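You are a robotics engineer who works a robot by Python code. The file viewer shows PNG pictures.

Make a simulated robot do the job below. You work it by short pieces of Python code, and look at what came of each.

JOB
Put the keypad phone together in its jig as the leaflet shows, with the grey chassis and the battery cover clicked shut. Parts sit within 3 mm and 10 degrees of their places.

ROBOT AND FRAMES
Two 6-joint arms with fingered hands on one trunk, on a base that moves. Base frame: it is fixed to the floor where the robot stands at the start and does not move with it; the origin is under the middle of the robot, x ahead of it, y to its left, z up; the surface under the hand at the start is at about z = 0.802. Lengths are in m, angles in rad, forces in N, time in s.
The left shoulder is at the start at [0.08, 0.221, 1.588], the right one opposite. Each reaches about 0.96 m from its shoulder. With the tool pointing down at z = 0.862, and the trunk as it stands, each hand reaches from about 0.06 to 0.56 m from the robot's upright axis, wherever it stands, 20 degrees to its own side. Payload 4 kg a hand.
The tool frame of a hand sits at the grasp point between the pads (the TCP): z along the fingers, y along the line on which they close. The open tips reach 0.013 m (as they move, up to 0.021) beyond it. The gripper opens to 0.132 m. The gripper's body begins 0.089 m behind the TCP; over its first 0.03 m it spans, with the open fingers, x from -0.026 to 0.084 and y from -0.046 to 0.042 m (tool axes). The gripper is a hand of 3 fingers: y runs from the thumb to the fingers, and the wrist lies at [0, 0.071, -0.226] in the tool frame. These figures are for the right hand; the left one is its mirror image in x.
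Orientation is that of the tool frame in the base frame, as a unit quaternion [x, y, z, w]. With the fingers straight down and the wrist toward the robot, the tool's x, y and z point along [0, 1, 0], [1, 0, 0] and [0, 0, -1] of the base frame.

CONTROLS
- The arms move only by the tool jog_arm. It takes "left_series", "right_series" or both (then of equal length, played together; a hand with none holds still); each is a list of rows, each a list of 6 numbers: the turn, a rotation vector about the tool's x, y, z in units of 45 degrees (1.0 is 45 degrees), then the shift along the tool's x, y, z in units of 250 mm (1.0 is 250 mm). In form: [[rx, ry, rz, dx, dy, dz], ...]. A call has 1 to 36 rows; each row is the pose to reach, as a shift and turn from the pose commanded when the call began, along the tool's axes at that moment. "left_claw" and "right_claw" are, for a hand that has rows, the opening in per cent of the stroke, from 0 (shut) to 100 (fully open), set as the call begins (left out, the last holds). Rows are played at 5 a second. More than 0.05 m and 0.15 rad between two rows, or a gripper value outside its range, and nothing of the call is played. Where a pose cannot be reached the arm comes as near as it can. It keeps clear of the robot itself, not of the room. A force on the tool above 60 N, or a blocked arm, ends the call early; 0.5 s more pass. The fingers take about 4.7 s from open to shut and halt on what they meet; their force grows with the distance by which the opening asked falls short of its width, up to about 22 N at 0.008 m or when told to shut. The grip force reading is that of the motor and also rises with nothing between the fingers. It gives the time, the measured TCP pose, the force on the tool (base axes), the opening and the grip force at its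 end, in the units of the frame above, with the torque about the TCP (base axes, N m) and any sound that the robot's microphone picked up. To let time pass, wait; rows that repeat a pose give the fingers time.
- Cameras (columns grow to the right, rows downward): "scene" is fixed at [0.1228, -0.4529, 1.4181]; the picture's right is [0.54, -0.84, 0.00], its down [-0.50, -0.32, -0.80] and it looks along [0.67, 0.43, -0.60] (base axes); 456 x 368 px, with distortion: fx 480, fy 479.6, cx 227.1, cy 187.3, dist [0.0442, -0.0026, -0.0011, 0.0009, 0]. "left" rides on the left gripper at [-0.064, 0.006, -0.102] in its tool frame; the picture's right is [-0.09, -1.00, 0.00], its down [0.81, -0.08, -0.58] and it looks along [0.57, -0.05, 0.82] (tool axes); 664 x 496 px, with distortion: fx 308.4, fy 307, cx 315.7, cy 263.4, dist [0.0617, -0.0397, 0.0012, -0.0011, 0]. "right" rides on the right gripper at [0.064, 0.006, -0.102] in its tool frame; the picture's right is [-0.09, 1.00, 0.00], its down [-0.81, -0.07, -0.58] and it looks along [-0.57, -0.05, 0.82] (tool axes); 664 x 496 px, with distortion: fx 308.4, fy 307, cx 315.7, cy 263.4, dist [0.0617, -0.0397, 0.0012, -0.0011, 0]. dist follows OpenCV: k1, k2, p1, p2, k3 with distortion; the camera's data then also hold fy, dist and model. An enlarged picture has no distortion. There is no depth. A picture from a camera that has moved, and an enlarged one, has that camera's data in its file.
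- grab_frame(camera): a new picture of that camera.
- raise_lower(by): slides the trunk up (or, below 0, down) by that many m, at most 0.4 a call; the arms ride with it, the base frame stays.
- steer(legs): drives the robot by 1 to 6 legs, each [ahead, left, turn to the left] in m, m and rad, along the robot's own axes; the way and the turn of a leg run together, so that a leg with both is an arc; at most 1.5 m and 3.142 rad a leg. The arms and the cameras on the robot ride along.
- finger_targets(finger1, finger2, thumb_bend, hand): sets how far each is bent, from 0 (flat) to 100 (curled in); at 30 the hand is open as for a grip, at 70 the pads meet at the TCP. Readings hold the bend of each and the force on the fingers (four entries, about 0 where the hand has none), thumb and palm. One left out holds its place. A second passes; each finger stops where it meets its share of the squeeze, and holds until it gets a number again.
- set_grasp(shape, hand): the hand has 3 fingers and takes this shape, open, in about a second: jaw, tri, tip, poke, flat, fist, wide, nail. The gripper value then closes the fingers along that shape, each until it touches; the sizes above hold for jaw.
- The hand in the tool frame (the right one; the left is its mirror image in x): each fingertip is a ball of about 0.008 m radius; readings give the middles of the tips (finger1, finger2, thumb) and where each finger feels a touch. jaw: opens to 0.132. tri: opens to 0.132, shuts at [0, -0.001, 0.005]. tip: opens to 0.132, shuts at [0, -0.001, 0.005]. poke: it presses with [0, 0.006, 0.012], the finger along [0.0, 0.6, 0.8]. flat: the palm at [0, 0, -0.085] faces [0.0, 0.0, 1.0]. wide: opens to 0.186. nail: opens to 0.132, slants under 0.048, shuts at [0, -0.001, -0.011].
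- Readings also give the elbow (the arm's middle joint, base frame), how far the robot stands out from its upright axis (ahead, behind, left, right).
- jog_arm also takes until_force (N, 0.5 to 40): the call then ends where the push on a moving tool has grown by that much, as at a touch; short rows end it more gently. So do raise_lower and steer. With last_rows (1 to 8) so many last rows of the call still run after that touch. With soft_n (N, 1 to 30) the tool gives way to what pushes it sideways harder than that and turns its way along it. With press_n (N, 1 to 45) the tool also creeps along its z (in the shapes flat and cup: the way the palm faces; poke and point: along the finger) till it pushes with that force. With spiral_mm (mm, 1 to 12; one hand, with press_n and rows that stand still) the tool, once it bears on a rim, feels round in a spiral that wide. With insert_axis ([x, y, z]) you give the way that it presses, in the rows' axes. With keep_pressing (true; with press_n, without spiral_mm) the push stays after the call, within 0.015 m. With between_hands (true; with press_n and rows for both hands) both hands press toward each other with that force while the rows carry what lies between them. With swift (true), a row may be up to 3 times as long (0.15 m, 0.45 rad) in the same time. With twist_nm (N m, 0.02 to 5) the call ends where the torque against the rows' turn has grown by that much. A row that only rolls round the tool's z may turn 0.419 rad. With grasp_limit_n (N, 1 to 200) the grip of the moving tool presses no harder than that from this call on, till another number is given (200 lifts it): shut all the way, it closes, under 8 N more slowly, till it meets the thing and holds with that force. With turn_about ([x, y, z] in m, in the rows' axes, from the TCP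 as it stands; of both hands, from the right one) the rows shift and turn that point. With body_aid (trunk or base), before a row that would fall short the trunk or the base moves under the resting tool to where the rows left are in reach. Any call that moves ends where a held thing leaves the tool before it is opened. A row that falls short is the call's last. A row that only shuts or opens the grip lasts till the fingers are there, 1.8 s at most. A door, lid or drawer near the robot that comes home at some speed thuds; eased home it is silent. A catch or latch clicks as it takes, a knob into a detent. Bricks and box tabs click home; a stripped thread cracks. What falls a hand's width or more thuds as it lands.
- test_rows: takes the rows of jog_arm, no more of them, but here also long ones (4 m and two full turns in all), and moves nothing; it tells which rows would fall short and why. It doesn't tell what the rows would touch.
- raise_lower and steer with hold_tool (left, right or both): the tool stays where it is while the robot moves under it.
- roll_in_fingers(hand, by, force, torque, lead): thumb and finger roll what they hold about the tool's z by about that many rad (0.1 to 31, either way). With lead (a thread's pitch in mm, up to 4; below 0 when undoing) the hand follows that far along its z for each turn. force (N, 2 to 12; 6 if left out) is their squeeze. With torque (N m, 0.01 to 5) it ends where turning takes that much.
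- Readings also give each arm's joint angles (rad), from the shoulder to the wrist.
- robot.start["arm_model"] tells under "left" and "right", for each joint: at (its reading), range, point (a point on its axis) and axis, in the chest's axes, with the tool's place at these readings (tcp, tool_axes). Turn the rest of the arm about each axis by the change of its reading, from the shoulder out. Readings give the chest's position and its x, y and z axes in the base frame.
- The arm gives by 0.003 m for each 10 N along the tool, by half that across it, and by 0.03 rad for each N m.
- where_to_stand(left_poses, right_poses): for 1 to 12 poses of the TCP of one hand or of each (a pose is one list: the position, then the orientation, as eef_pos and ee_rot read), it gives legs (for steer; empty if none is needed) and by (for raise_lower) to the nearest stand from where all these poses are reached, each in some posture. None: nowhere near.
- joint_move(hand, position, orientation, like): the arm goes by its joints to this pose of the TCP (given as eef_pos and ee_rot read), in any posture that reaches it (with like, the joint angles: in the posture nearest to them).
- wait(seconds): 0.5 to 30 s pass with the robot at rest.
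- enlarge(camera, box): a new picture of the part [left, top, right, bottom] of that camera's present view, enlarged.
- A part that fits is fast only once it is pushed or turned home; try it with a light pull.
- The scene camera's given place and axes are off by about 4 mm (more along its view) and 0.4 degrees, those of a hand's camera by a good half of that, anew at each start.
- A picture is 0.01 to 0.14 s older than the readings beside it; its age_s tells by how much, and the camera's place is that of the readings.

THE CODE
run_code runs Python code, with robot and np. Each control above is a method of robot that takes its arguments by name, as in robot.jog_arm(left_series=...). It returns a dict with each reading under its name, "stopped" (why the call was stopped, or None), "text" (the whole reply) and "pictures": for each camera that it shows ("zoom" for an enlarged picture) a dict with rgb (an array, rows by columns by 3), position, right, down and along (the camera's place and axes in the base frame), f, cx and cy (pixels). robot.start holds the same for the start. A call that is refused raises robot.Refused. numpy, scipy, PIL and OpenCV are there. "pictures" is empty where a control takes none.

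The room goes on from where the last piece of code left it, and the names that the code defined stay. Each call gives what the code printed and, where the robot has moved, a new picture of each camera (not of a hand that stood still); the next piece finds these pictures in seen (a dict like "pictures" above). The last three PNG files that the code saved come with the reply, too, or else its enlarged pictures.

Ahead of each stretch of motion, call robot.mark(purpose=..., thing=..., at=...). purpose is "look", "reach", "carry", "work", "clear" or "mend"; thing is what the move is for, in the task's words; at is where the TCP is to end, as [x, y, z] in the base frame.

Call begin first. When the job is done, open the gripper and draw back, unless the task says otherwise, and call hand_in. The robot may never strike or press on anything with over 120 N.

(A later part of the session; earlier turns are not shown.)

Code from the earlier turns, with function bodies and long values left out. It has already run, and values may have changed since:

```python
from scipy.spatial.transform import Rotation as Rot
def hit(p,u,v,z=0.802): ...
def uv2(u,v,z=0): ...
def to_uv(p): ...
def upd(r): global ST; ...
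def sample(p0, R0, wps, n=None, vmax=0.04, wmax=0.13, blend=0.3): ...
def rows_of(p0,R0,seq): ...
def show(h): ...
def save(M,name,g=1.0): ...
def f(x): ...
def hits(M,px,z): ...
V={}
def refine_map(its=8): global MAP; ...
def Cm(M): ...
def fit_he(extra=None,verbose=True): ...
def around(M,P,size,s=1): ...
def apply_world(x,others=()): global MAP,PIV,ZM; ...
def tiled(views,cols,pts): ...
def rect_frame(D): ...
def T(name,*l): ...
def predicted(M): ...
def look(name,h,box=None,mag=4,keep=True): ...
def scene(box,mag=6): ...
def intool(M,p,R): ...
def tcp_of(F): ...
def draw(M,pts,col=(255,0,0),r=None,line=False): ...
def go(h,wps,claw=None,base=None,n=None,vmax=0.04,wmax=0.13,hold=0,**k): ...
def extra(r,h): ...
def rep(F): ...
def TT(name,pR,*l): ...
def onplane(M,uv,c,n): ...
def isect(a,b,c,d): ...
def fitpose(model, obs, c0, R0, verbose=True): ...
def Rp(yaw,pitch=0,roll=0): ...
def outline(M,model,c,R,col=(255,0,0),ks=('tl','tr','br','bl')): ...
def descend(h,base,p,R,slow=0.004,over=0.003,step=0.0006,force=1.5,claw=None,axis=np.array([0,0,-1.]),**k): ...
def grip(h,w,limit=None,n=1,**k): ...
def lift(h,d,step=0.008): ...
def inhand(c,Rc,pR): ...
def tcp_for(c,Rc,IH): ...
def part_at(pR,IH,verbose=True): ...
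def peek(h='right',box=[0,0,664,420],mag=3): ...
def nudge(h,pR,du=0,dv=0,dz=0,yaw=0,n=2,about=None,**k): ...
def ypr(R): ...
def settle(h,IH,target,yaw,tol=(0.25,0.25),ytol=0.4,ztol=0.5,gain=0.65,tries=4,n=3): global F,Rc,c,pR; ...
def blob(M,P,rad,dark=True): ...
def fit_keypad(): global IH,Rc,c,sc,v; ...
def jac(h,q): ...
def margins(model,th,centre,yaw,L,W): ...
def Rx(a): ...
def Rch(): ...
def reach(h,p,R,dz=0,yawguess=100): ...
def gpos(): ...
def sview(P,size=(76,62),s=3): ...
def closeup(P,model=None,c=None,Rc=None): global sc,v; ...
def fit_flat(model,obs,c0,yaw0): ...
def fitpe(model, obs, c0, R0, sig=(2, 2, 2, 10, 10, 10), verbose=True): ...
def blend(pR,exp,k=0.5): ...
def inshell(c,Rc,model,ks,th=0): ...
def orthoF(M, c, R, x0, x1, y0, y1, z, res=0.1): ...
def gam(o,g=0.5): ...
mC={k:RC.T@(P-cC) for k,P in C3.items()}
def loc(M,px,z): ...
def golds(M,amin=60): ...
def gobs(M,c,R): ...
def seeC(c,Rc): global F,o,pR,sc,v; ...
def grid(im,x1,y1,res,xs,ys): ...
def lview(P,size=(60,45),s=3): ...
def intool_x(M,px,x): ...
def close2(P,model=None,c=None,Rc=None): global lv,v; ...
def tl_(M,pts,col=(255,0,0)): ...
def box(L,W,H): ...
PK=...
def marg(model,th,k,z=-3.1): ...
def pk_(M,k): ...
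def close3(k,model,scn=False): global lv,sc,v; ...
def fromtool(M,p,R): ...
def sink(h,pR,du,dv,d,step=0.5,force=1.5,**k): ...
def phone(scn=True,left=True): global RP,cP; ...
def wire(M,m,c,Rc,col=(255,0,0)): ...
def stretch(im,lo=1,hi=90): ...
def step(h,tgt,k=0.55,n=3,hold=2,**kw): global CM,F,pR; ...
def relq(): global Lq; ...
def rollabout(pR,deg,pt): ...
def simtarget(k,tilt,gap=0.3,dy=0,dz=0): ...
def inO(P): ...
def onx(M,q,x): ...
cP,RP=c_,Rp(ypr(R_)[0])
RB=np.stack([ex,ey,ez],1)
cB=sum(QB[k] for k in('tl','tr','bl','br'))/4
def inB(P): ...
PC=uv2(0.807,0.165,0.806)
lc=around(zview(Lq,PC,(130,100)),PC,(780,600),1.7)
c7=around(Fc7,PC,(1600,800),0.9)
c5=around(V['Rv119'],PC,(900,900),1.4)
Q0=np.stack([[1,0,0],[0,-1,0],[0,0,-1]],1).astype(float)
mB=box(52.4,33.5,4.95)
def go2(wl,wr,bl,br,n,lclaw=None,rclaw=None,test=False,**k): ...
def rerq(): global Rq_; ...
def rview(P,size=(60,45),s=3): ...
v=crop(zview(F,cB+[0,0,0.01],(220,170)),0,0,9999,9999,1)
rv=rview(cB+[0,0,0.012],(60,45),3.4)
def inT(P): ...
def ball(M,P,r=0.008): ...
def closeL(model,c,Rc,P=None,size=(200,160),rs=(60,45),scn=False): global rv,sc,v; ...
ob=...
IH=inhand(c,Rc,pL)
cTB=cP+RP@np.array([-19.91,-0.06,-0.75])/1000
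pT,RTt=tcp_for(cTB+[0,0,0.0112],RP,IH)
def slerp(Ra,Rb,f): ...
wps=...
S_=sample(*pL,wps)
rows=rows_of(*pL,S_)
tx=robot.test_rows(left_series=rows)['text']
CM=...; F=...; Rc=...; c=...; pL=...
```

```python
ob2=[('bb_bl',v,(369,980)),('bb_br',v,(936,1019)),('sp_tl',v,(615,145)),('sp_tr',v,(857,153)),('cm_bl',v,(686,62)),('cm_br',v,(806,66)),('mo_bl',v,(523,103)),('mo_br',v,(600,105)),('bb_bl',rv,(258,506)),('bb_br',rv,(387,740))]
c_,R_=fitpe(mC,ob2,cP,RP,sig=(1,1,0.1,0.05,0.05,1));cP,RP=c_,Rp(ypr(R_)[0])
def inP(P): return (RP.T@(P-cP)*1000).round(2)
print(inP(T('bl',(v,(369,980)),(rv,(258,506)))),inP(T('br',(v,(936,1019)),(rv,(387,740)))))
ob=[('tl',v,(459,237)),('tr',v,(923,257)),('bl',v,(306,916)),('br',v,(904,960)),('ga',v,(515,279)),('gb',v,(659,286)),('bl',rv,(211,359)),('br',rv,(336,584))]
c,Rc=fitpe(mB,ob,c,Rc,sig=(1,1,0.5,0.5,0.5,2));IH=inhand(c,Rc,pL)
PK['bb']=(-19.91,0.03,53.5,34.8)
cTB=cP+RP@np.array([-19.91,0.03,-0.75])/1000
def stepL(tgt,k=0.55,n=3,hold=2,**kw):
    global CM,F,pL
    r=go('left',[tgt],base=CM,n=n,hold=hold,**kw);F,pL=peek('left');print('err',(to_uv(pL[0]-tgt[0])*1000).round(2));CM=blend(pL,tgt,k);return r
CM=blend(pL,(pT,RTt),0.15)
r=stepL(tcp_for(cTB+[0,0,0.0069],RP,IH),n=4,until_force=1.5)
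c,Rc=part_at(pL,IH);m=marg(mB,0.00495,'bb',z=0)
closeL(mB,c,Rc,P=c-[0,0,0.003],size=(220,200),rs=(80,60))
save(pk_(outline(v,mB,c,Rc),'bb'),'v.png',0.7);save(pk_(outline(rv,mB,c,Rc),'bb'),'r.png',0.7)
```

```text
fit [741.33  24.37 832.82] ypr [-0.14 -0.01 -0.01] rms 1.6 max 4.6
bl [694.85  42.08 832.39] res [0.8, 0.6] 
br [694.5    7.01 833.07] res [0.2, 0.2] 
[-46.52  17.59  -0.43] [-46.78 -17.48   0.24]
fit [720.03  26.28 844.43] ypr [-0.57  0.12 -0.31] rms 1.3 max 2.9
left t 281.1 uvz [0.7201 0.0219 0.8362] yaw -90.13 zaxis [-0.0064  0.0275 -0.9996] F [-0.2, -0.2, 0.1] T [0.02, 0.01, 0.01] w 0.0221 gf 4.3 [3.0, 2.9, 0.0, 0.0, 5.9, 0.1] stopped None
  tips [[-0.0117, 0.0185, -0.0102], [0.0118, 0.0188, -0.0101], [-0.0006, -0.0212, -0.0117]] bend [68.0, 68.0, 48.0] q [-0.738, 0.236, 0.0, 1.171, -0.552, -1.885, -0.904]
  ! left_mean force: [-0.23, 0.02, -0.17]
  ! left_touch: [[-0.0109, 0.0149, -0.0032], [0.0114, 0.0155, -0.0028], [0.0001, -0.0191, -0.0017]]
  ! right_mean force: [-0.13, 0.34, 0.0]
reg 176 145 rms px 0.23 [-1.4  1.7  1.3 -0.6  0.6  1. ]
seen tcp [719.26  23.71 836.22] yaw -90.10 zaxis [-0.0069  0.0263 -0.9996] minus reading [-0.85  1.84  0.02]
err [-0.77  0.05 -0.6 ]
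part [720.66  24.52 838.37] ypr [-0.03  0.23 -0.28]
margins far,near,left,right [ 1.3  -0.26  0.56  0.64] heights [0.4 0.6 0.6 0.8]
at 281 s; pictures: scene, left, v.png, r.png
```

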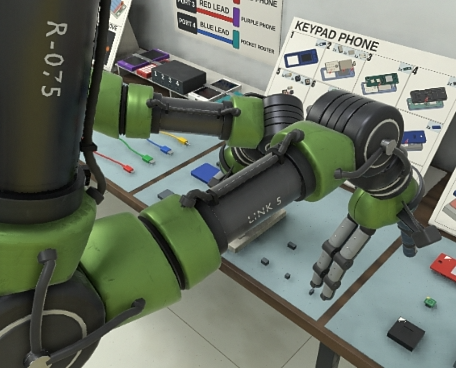

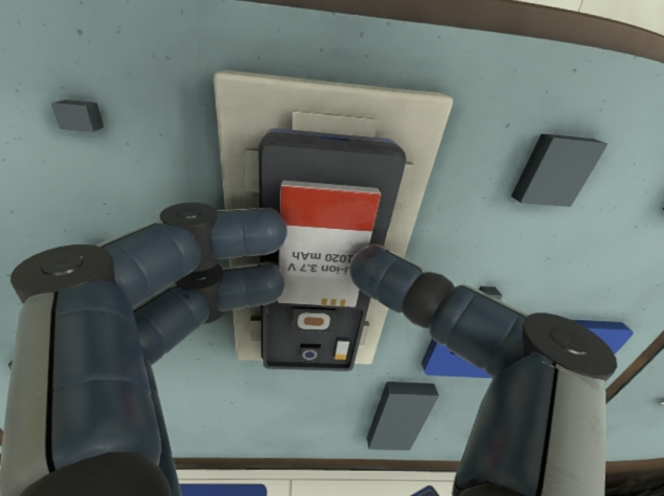

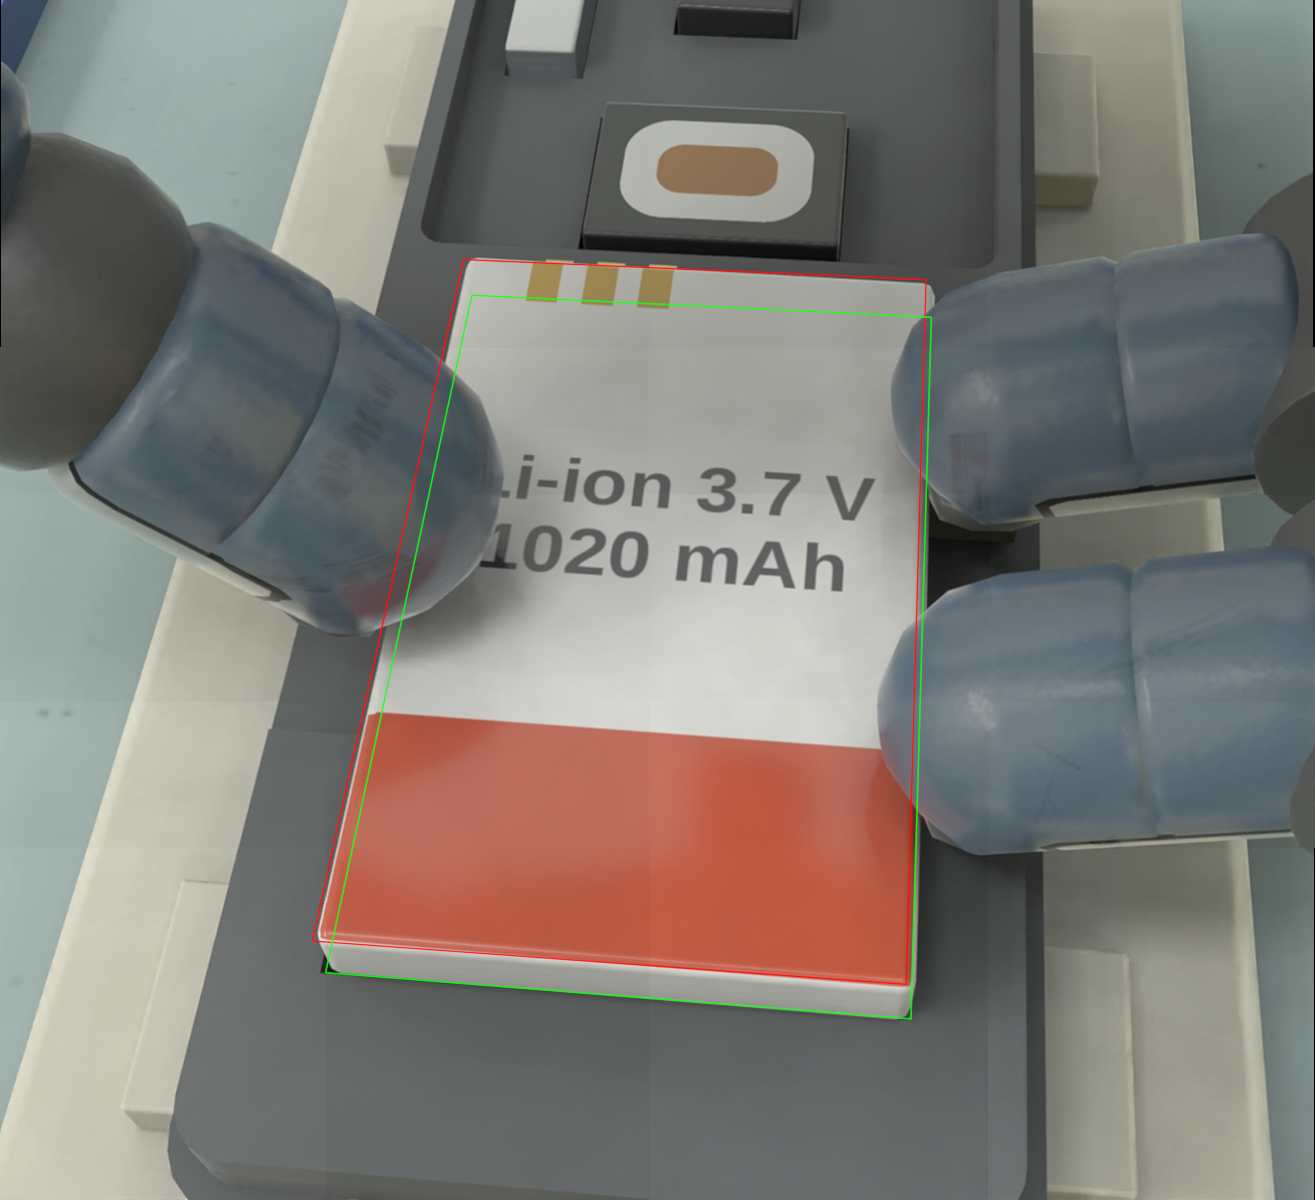

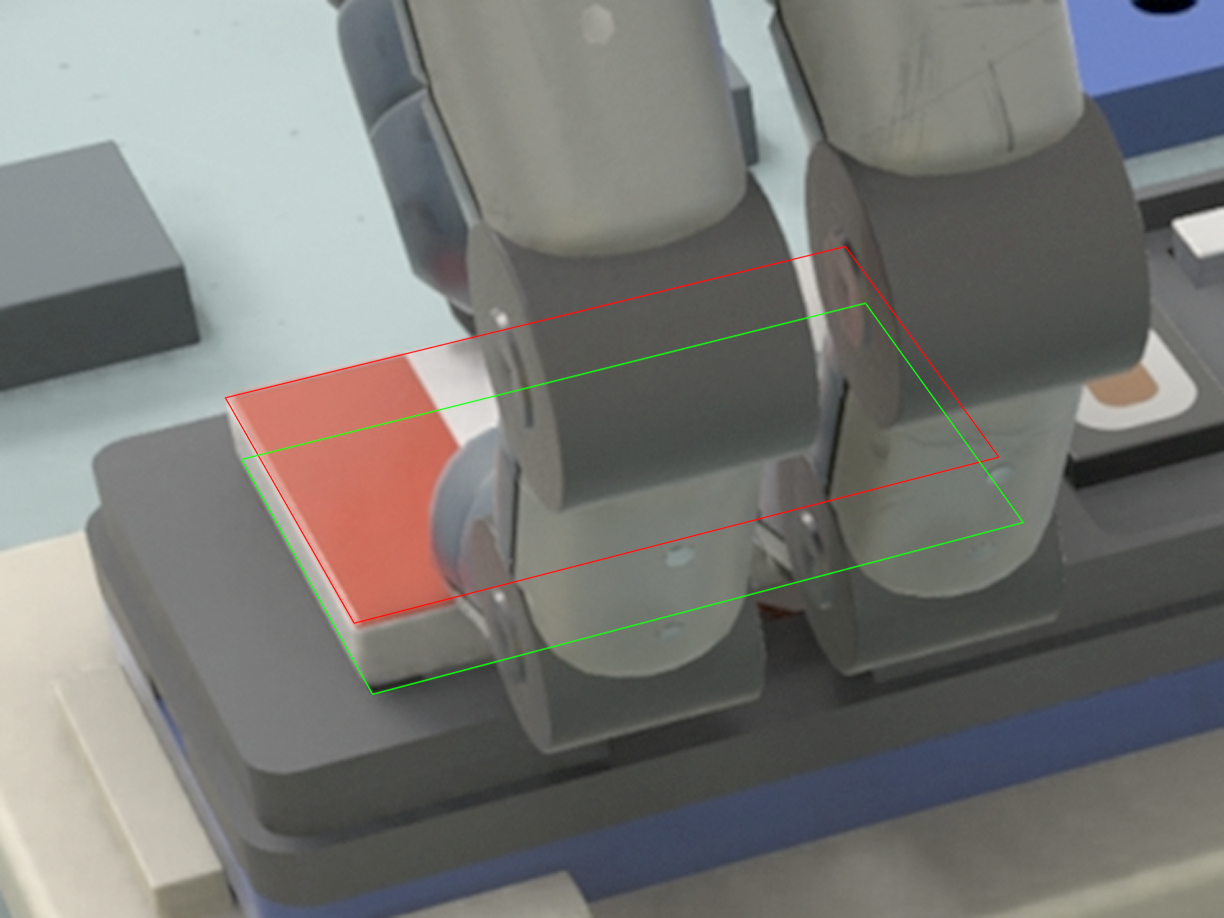

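```python
seq=[(pL[0]+uv2(0.8,0.3,-z)/1000,pL[1]) for z in [-0.1,0.0,0.5,1.1,1.8,2.5,3.2,3.8,4.3,4.8,5.3]]
r=upd(robot.jog_arm(until_force=1.8,left_series=rows_of(*pL,seq)));show('left');extra(r,'left')
F,pL=peek('left')
c,Rc=part_at(pL,IH);m=marg(mB,0.00495,'bb',z=0)
closeL(mB,c,Rc,P=c,size=(220,200),rs=(80,60))
save(pk_(outline(v,mB,c,Rc),'bb'),'v.png',0.7);save(pk_(outline(rv,mB,c,Rc),'bb'),'r.png',0.7)
```

```text
left t 283.5 uvz [0.7203 0.0225 0.8325] yaw -90.25 zaxis [-0.0064  0.0275 -0.9996] F [0.9, 0.3, -0.5] T [0.01, 0.01, 0.04] w 0.0221 gf 4.6 [3.1, 2.9, 0.1, 0.1, 5.9, 0.0] stopped None
  tips [[-0.0117, 0.0185, -0.0102], [0.0118, 0.0188, -0.0101], [-0.0006, -0.0212, -0.0117]] bend [68.0, 68.0, 48.0] q [-0.735, 0.241, 0.0, 1.154, -0.55, -1.873, -0.899]
  ! left_touch: [[-0.0108, 0.0148, -0.0039], [0.0122, 0.015, -0.0029], [0.0003, -0.019, -0.0016]]
reg 169 138 rms px 0.27 [-1.5  1.  -0.4 -0.5 -1.1  0.9]
seen tcp [720.23  24.16 832.33] yaw -90.13 zaxis [-0.0066  0.0259 -0.9996] minus reading [-0.06  1.65 -0.17]
part [721.63  24.97 834.48] ypr [-0.06  0.21 -0.3 ]
margins far,near,left,right [0.33 0.72 0.12 1.11] heights [-3.5 -3.3 -3.3 -3.1]
at 284 s; pictures: scene, left, v.png, r.png
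```

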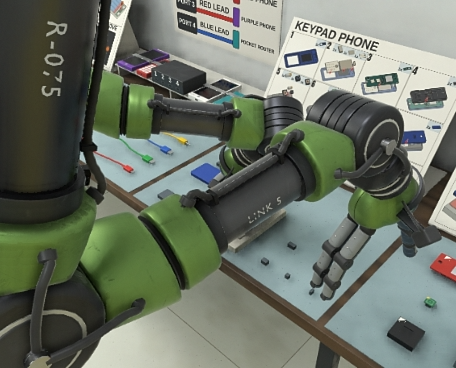

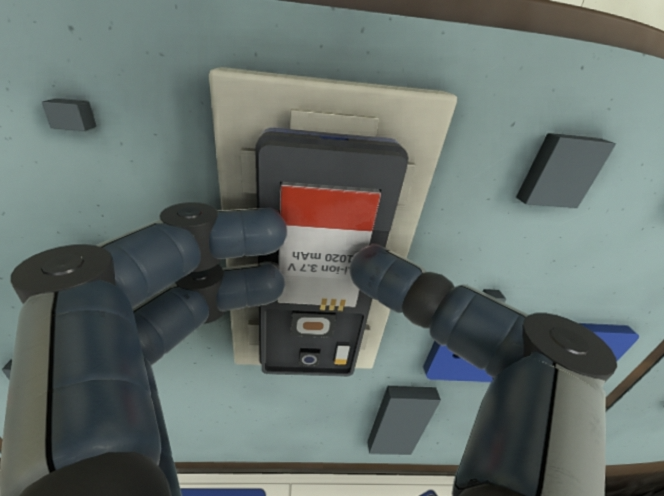

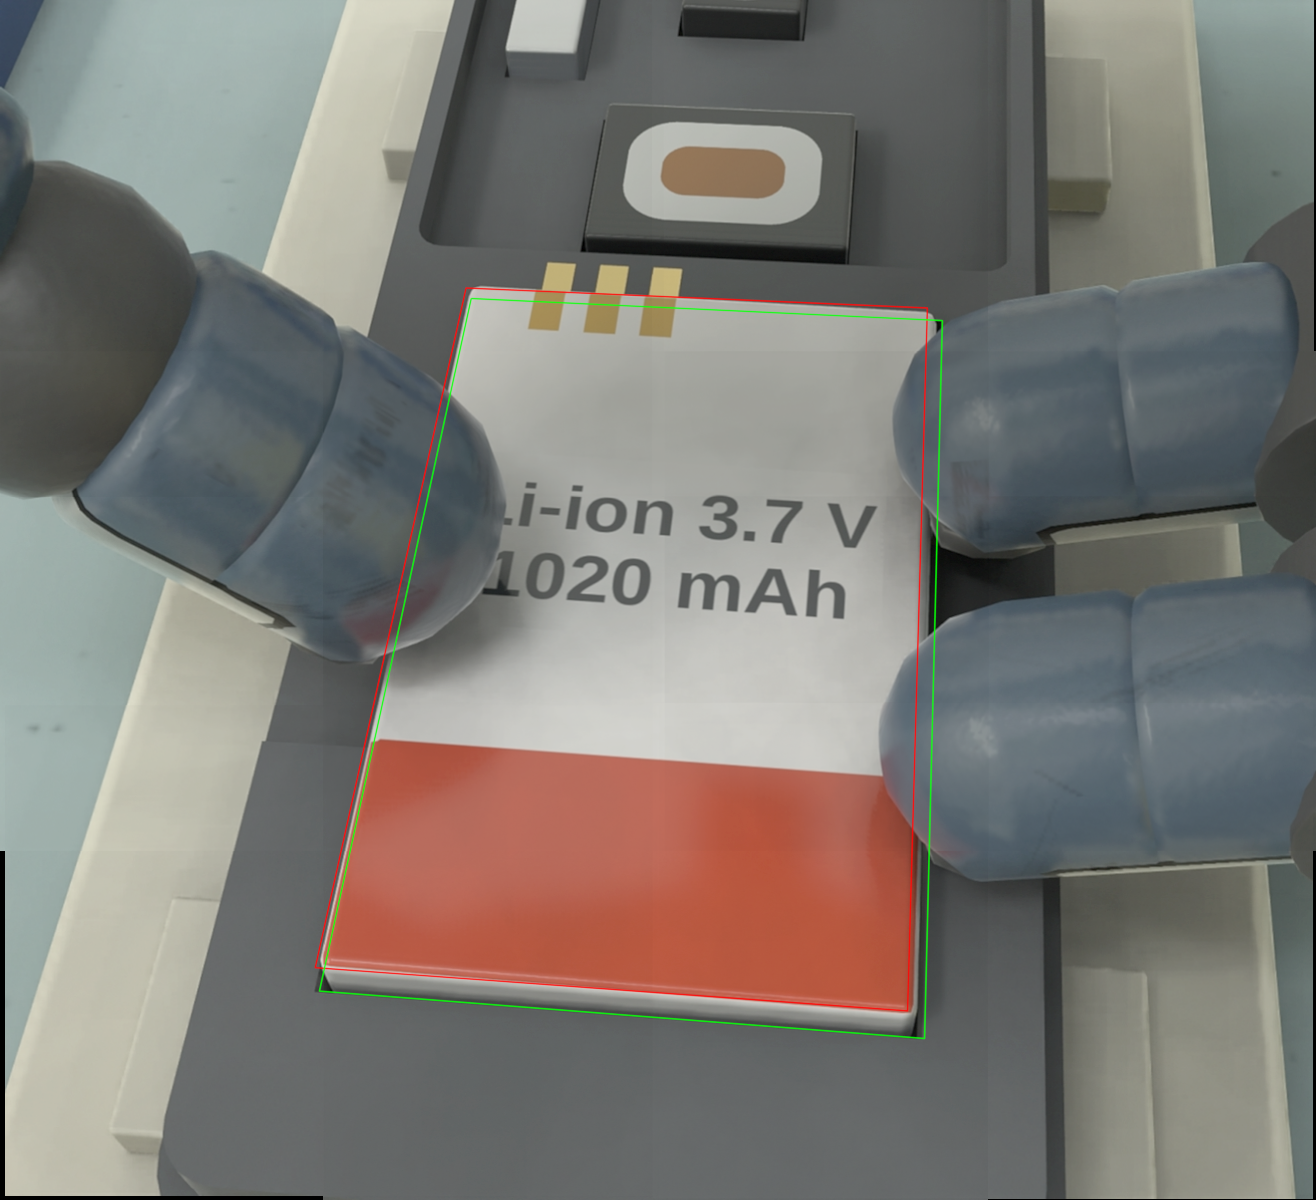

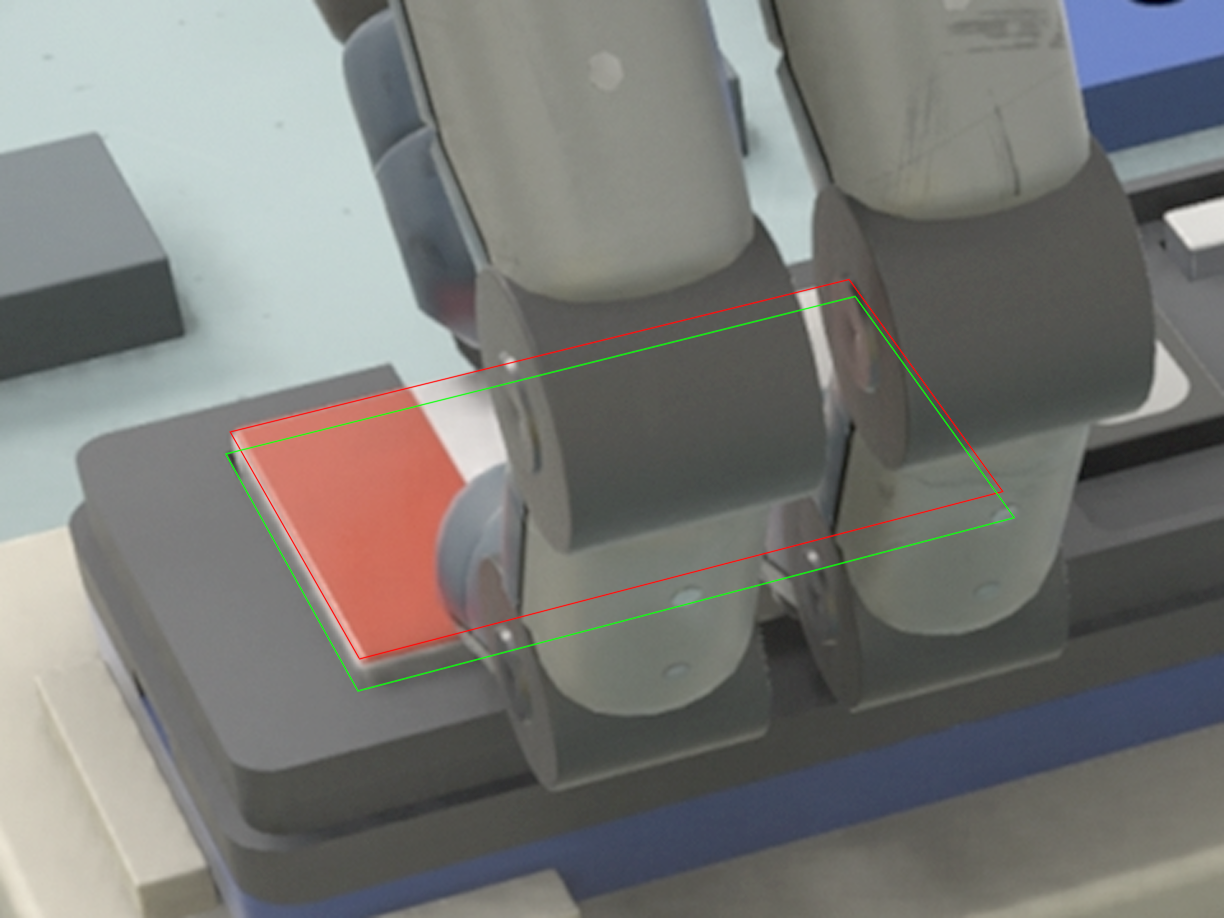

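```python
r=grip('left',0.0465,n=5)
F,pL=peek('left')
c,Rc=cTB,RP
closeL(mB,c,Rc,P=c,size=(220,200),rs=(80,60))
save(v,'v.png',0.7);save(rv,'r.png',0.7)
cr=rview(PC,(90,60),2.4);save(cr,'z.png',0.8)
```

```text
left t 285.5 uvz [0.7203 0.0226 0.8325] yaw -90.13 zaxis [-0.0084  0.0274 -0.9996] F [0.1, 0.5, 0.4] T [0.03, 0.0, -0.01] w 0.0472 gf 0.0 [0.0, 0.0, 0.0, 0.1, 0.0, 0.0] stopped None
  tips [[-0.0125, 0.031, -0.0107], [0.0126, 0.0313, -0.0114], [-0.0002, -0.0326, -0.0118]] bend [59.0, 59.0, 48.0] q [-0.735, 0.241, 0.0, 1.154, -0.552, -1.873, -0.899]
  ! left_mean force: [-0.15, 0.12, 0.09]
  ! right_mean force: [-0.08, -0.07, 0.14]
reg 180 144 rms px 0.24 [-1.4  1.  -0.3 -0.5 -1.1  0.9]
seen tcp [720.18  24.24 832.39] yaw -90.12 zaxis [-0.0067  0.026  -0.9996] minus reading [-0.1   1.63 -0.11]
at 286 s; pictures: scene, left, v.png, r.png, z.png
```

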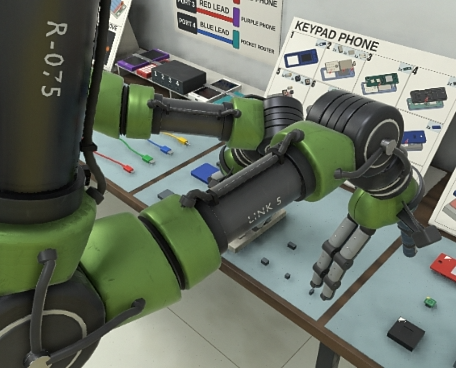

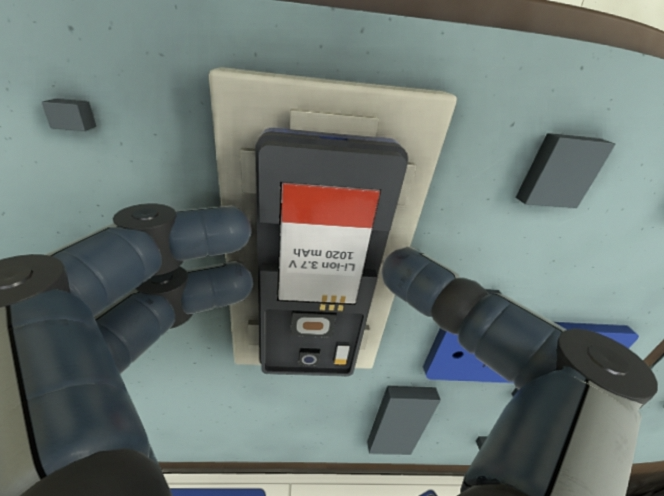

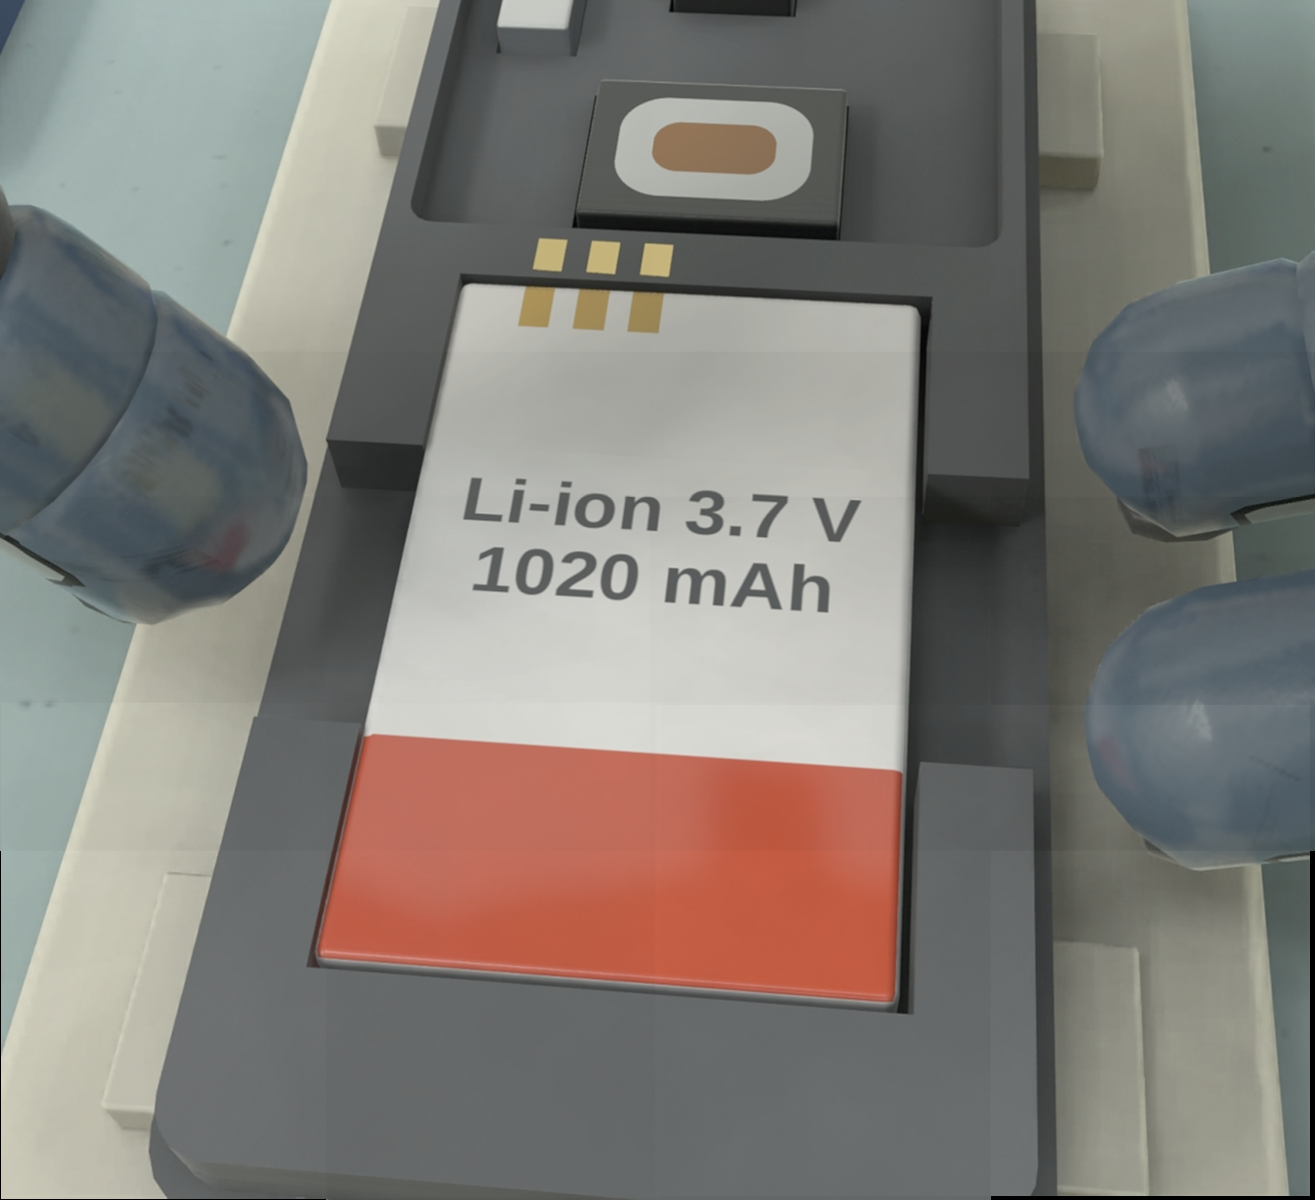

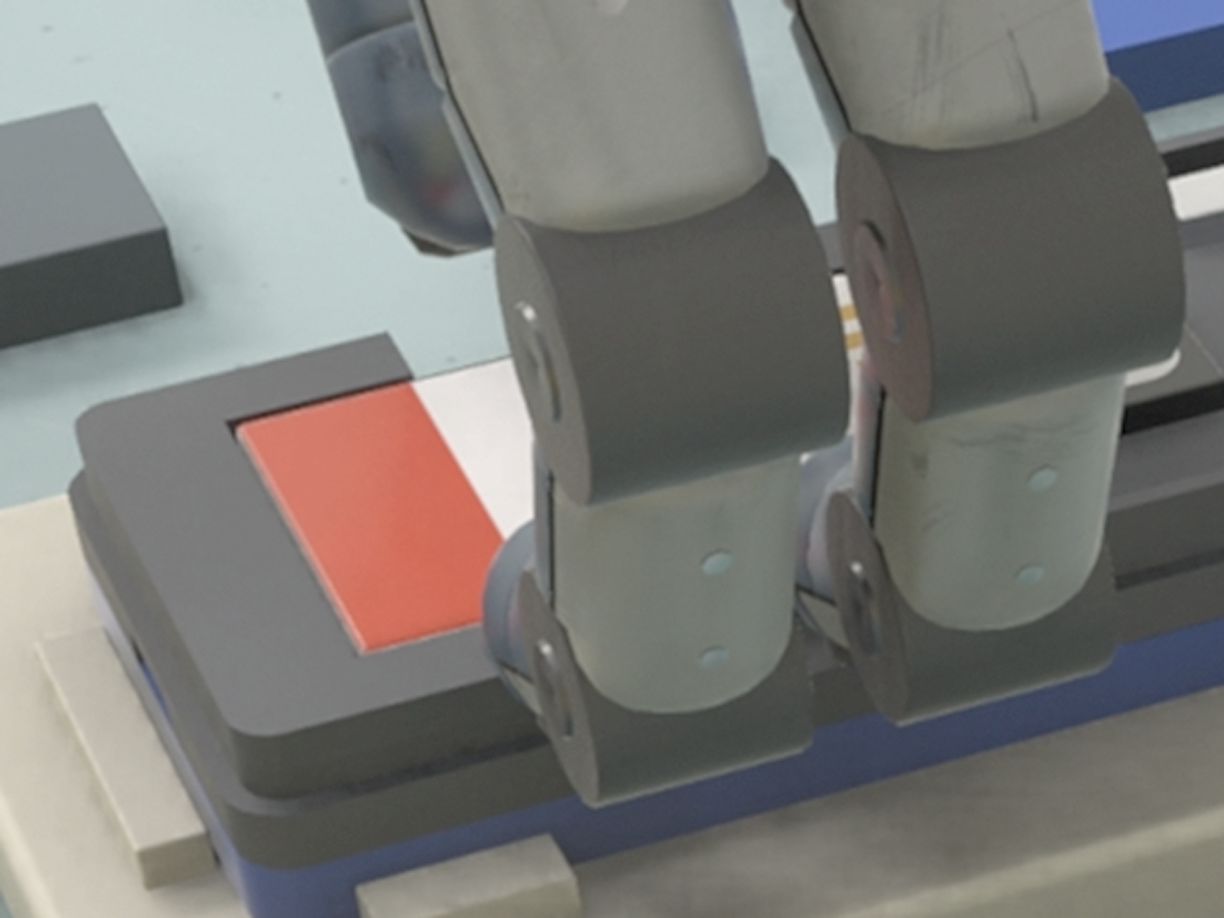

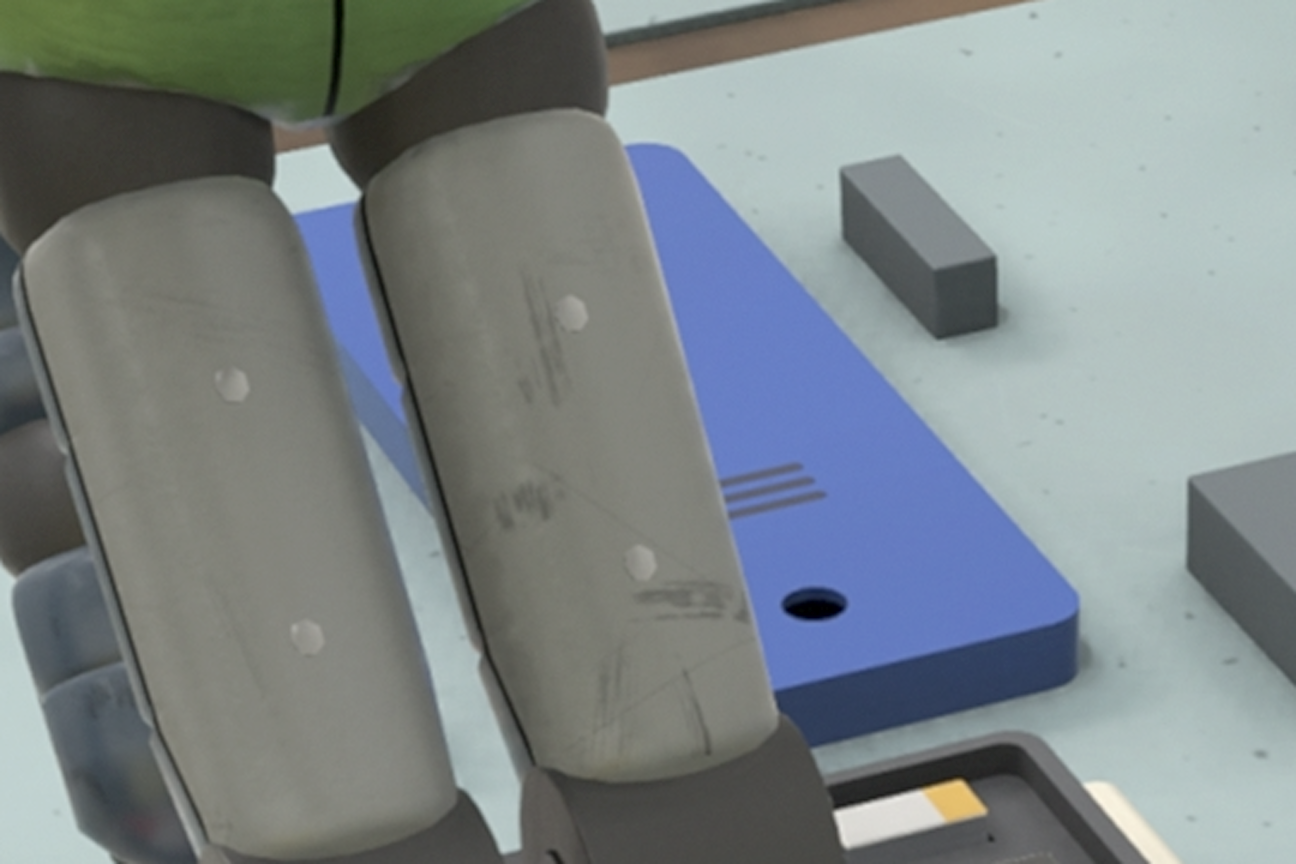

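```python
px={'hole':[(905.5,280),(1154,348.5),(876,1059),(814,604)],'a1':[(728,327),(944,273),(866,827),(826,494)],'b1':[(878,389),(917,412),(659,844),None],'a3':[(692,353),(876,271),(831,764),(802,466)],'b3':[(844,416),(845,409),(630,780),None]}
QK={k:T(k,*[(M,q) for M,q in zip((lc,c7,c5,cr),qs) if q]) for k,qs in px.items()}
zK=np.mean([p[2] for p in QK.values()]);print(zK)
E={'far':[(lc,(160,602)),(lc,(750,181)),(c7,(300,163)),(c7,(1200,180))],'near':[(lc,(550,818)),(lc,(1130,337)),(c7,(400,520)),(c7,(1200,557))],'top':[(lc,(850,178)),(lc,(1110,287)),(c7,(1312,250)),(c7,(1311,500))],'bot':[(lc,(150,664)),(lc,(450,822))]}
for k in E: print(k,[(to_uv(hit(M,*q,z=zK))*1000).round(2)[:2] for M,q in E[k]])
cK=uv2(0.807,0.165,zK);RK=Rp(-90)
ims=[orthoF(M,cK,RK,-66,66,-32,32,0,res=0.125) for M in (lc,c7,V['Rv119'],V['Lv130'] if 'Lv130' in V else lc)]
print([k for k in V if k.startswith('Lv')])
save(np.hstack(ims),'z.png',0.8)
```

```text
hole [807.08 118.93 808.89] res [0.3, 0.4, 0.5, 0.4] 
a1 [817.16 139.24 808.98] res [0.4, 0.9, 0.7, 0.3] 
b1 [797.13 139.25 809.21] res [0.2, 0.3, 0.2] 
a3 [817.22 145.87 808.98] res [0.2, 0.5, 0.5, 0.6] 
b3 [797.13 145.78 809.25] res [0.6, 0.6, 0.4] 
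0.8090639081870542
far [array([832.92, 216.24]), array([832.84, 113.  ]), array([833.23, 210.  ]), array([832.75, 115.71])]
near [array([781.15, 218.42]), array([781.14, 113.36]), array([781.23, 182.37]), array([780.96, 113.9 ])]
top [array([824.11, 105.21]), array([788.19, 106.14]), array([821.88, 104.88]), array([788.1 , 105.03])]
bot [array([826.91, 224.5 ]), array([788.25, 224.85])]
['Lv131', 'Lv132', 'Lv133', 'Lv134', 'Lv135', 'Lv136', 'Lv137', 'Lv138']
at 286 s; pictures: none, as the robot has not moved
```

```python
cK=uv2(0.80702,0.16485,0.8090);RK=Rp(-90.05)
mK=box(119.8,51.8,7.0)
for k in QK: q=RK.T@(QK[k]-cK);q[2]=0;mK[k]=q
print({k:(mK[k]*1000).round(2) for k in QK})
RgK=RK@Q0@Rx(0.8);gpK=np.array([-0.0003,-0.0008,-0.0023]);pgK=cK-RgK@gpK
robot.mark(purpose='reach',thing='battery cover',at=list(map(float,pgK)))
hov=(pgK+[0,0,0.008],RgK)
wps=[(pL[0]+[0,0,0.02],slerp(pL[1],RgK,0.03),0.01),(pgK+uv2(-0.005,-0.01,0.04),slerp(pL[1],RgK,0.95),0.025),(hov[0],RgK,0.01)]
S_=sample(*pL,wps)
for p_,R_ in S_: print((to_uv(p_)*1000).round(1),end=' ')
rows=rows_of(*pL,S_);tx=robot.test_rows(left_series=rows)['text'];print(len(rows),tx)
if 'every row' in tx:
    r=go('left',wps,base=pL)
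    F,pL=peek('left');print('err',(to_uv(pL[0]-hov[0])*1000).round(2));CM=blend(pL,hov,0.15)
    rerq();closeL(mK,cK,RK,P=cK+[0,0,0.004],size=(260,220),rs=(80,60),scn=True)
```

```text
{'hole': array([45.92,  0.1 ,  0.  ]), 'a1': array([25.6 , 10.16,  0.  ]), 'b1': array([25.6 , -9.87,  0.  ]), 'a3': array([18.97, 10.22,  0.  ]), 'b3': array([19.08, -9.87,  0.  ])}
[720.2  24.2 835.6] [720.2  24.3 842. ] [722.2  27.4 849. ] [727.   35.1 851.7] [733.9  46.3 851.4] [741.   57.7 850.9] [748.1  69.1 850.4] [755.2  80.5 849.9] [762.2  91.9 849.4] [769.3 103.2 848.9] [776.4 114.6 848.4] [783.5 126.  847.9] [790.6 137.4 847.4] [797.1 147.9 846. ] [801.3 155.  841.2] [803.4 158.8 833. ] [804.8 161.7 823.9] [805.8 163.6 817.7] [806.3 164.6 814.7] 19 every row is in reach
left fingertips at the last pose, as now bent (base frame): [[0.795, 0.035, 0.825], [0.79, 0.011, 0.825], [0.856, 0.011, 0.827]]
left t 289.8 uvz [0.8079 0.1629 0.8134] yaw 179.65 zaxis [ 0.0126  0.0025 -0.9999] F [-0.5, -0.2, 0.0] T [-0.02, -0.02, 0.0] w 0.0472 gf 0.0 [0.0, 0.0, 0.0, 0.1, 0.0, 0.1] stopped None
  tips [[-0.012, 0.0326, -0.0109], [0.0126, 0.0313, -0.0114], [-0.0002, -0.0326, -0.0118]] bend [59.0, 59.0, 48.0] q [-0.248, -0.01, 0.0, 1.414, -0.227, -0.716, -2.801]
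reg 127 99 rms px 0.21 [ 0.7 -0.3 -0.3  0.3  0.5  0.9]
seen tcp [807.18 162.91 813.93] yaw 179.87 zaxis [ 0.0117  0.0036 -0.9999] minus reading [-0.73 -0.04  0.53]
err [ 0.93 -1.64 -0.76]
reg 294 220 rms px 0.13 [-0.1  0.2 -1.3 -0.2  0.1  1.8]
at 290 s; pictures: scene, left, v.png, r.png, s.png
```

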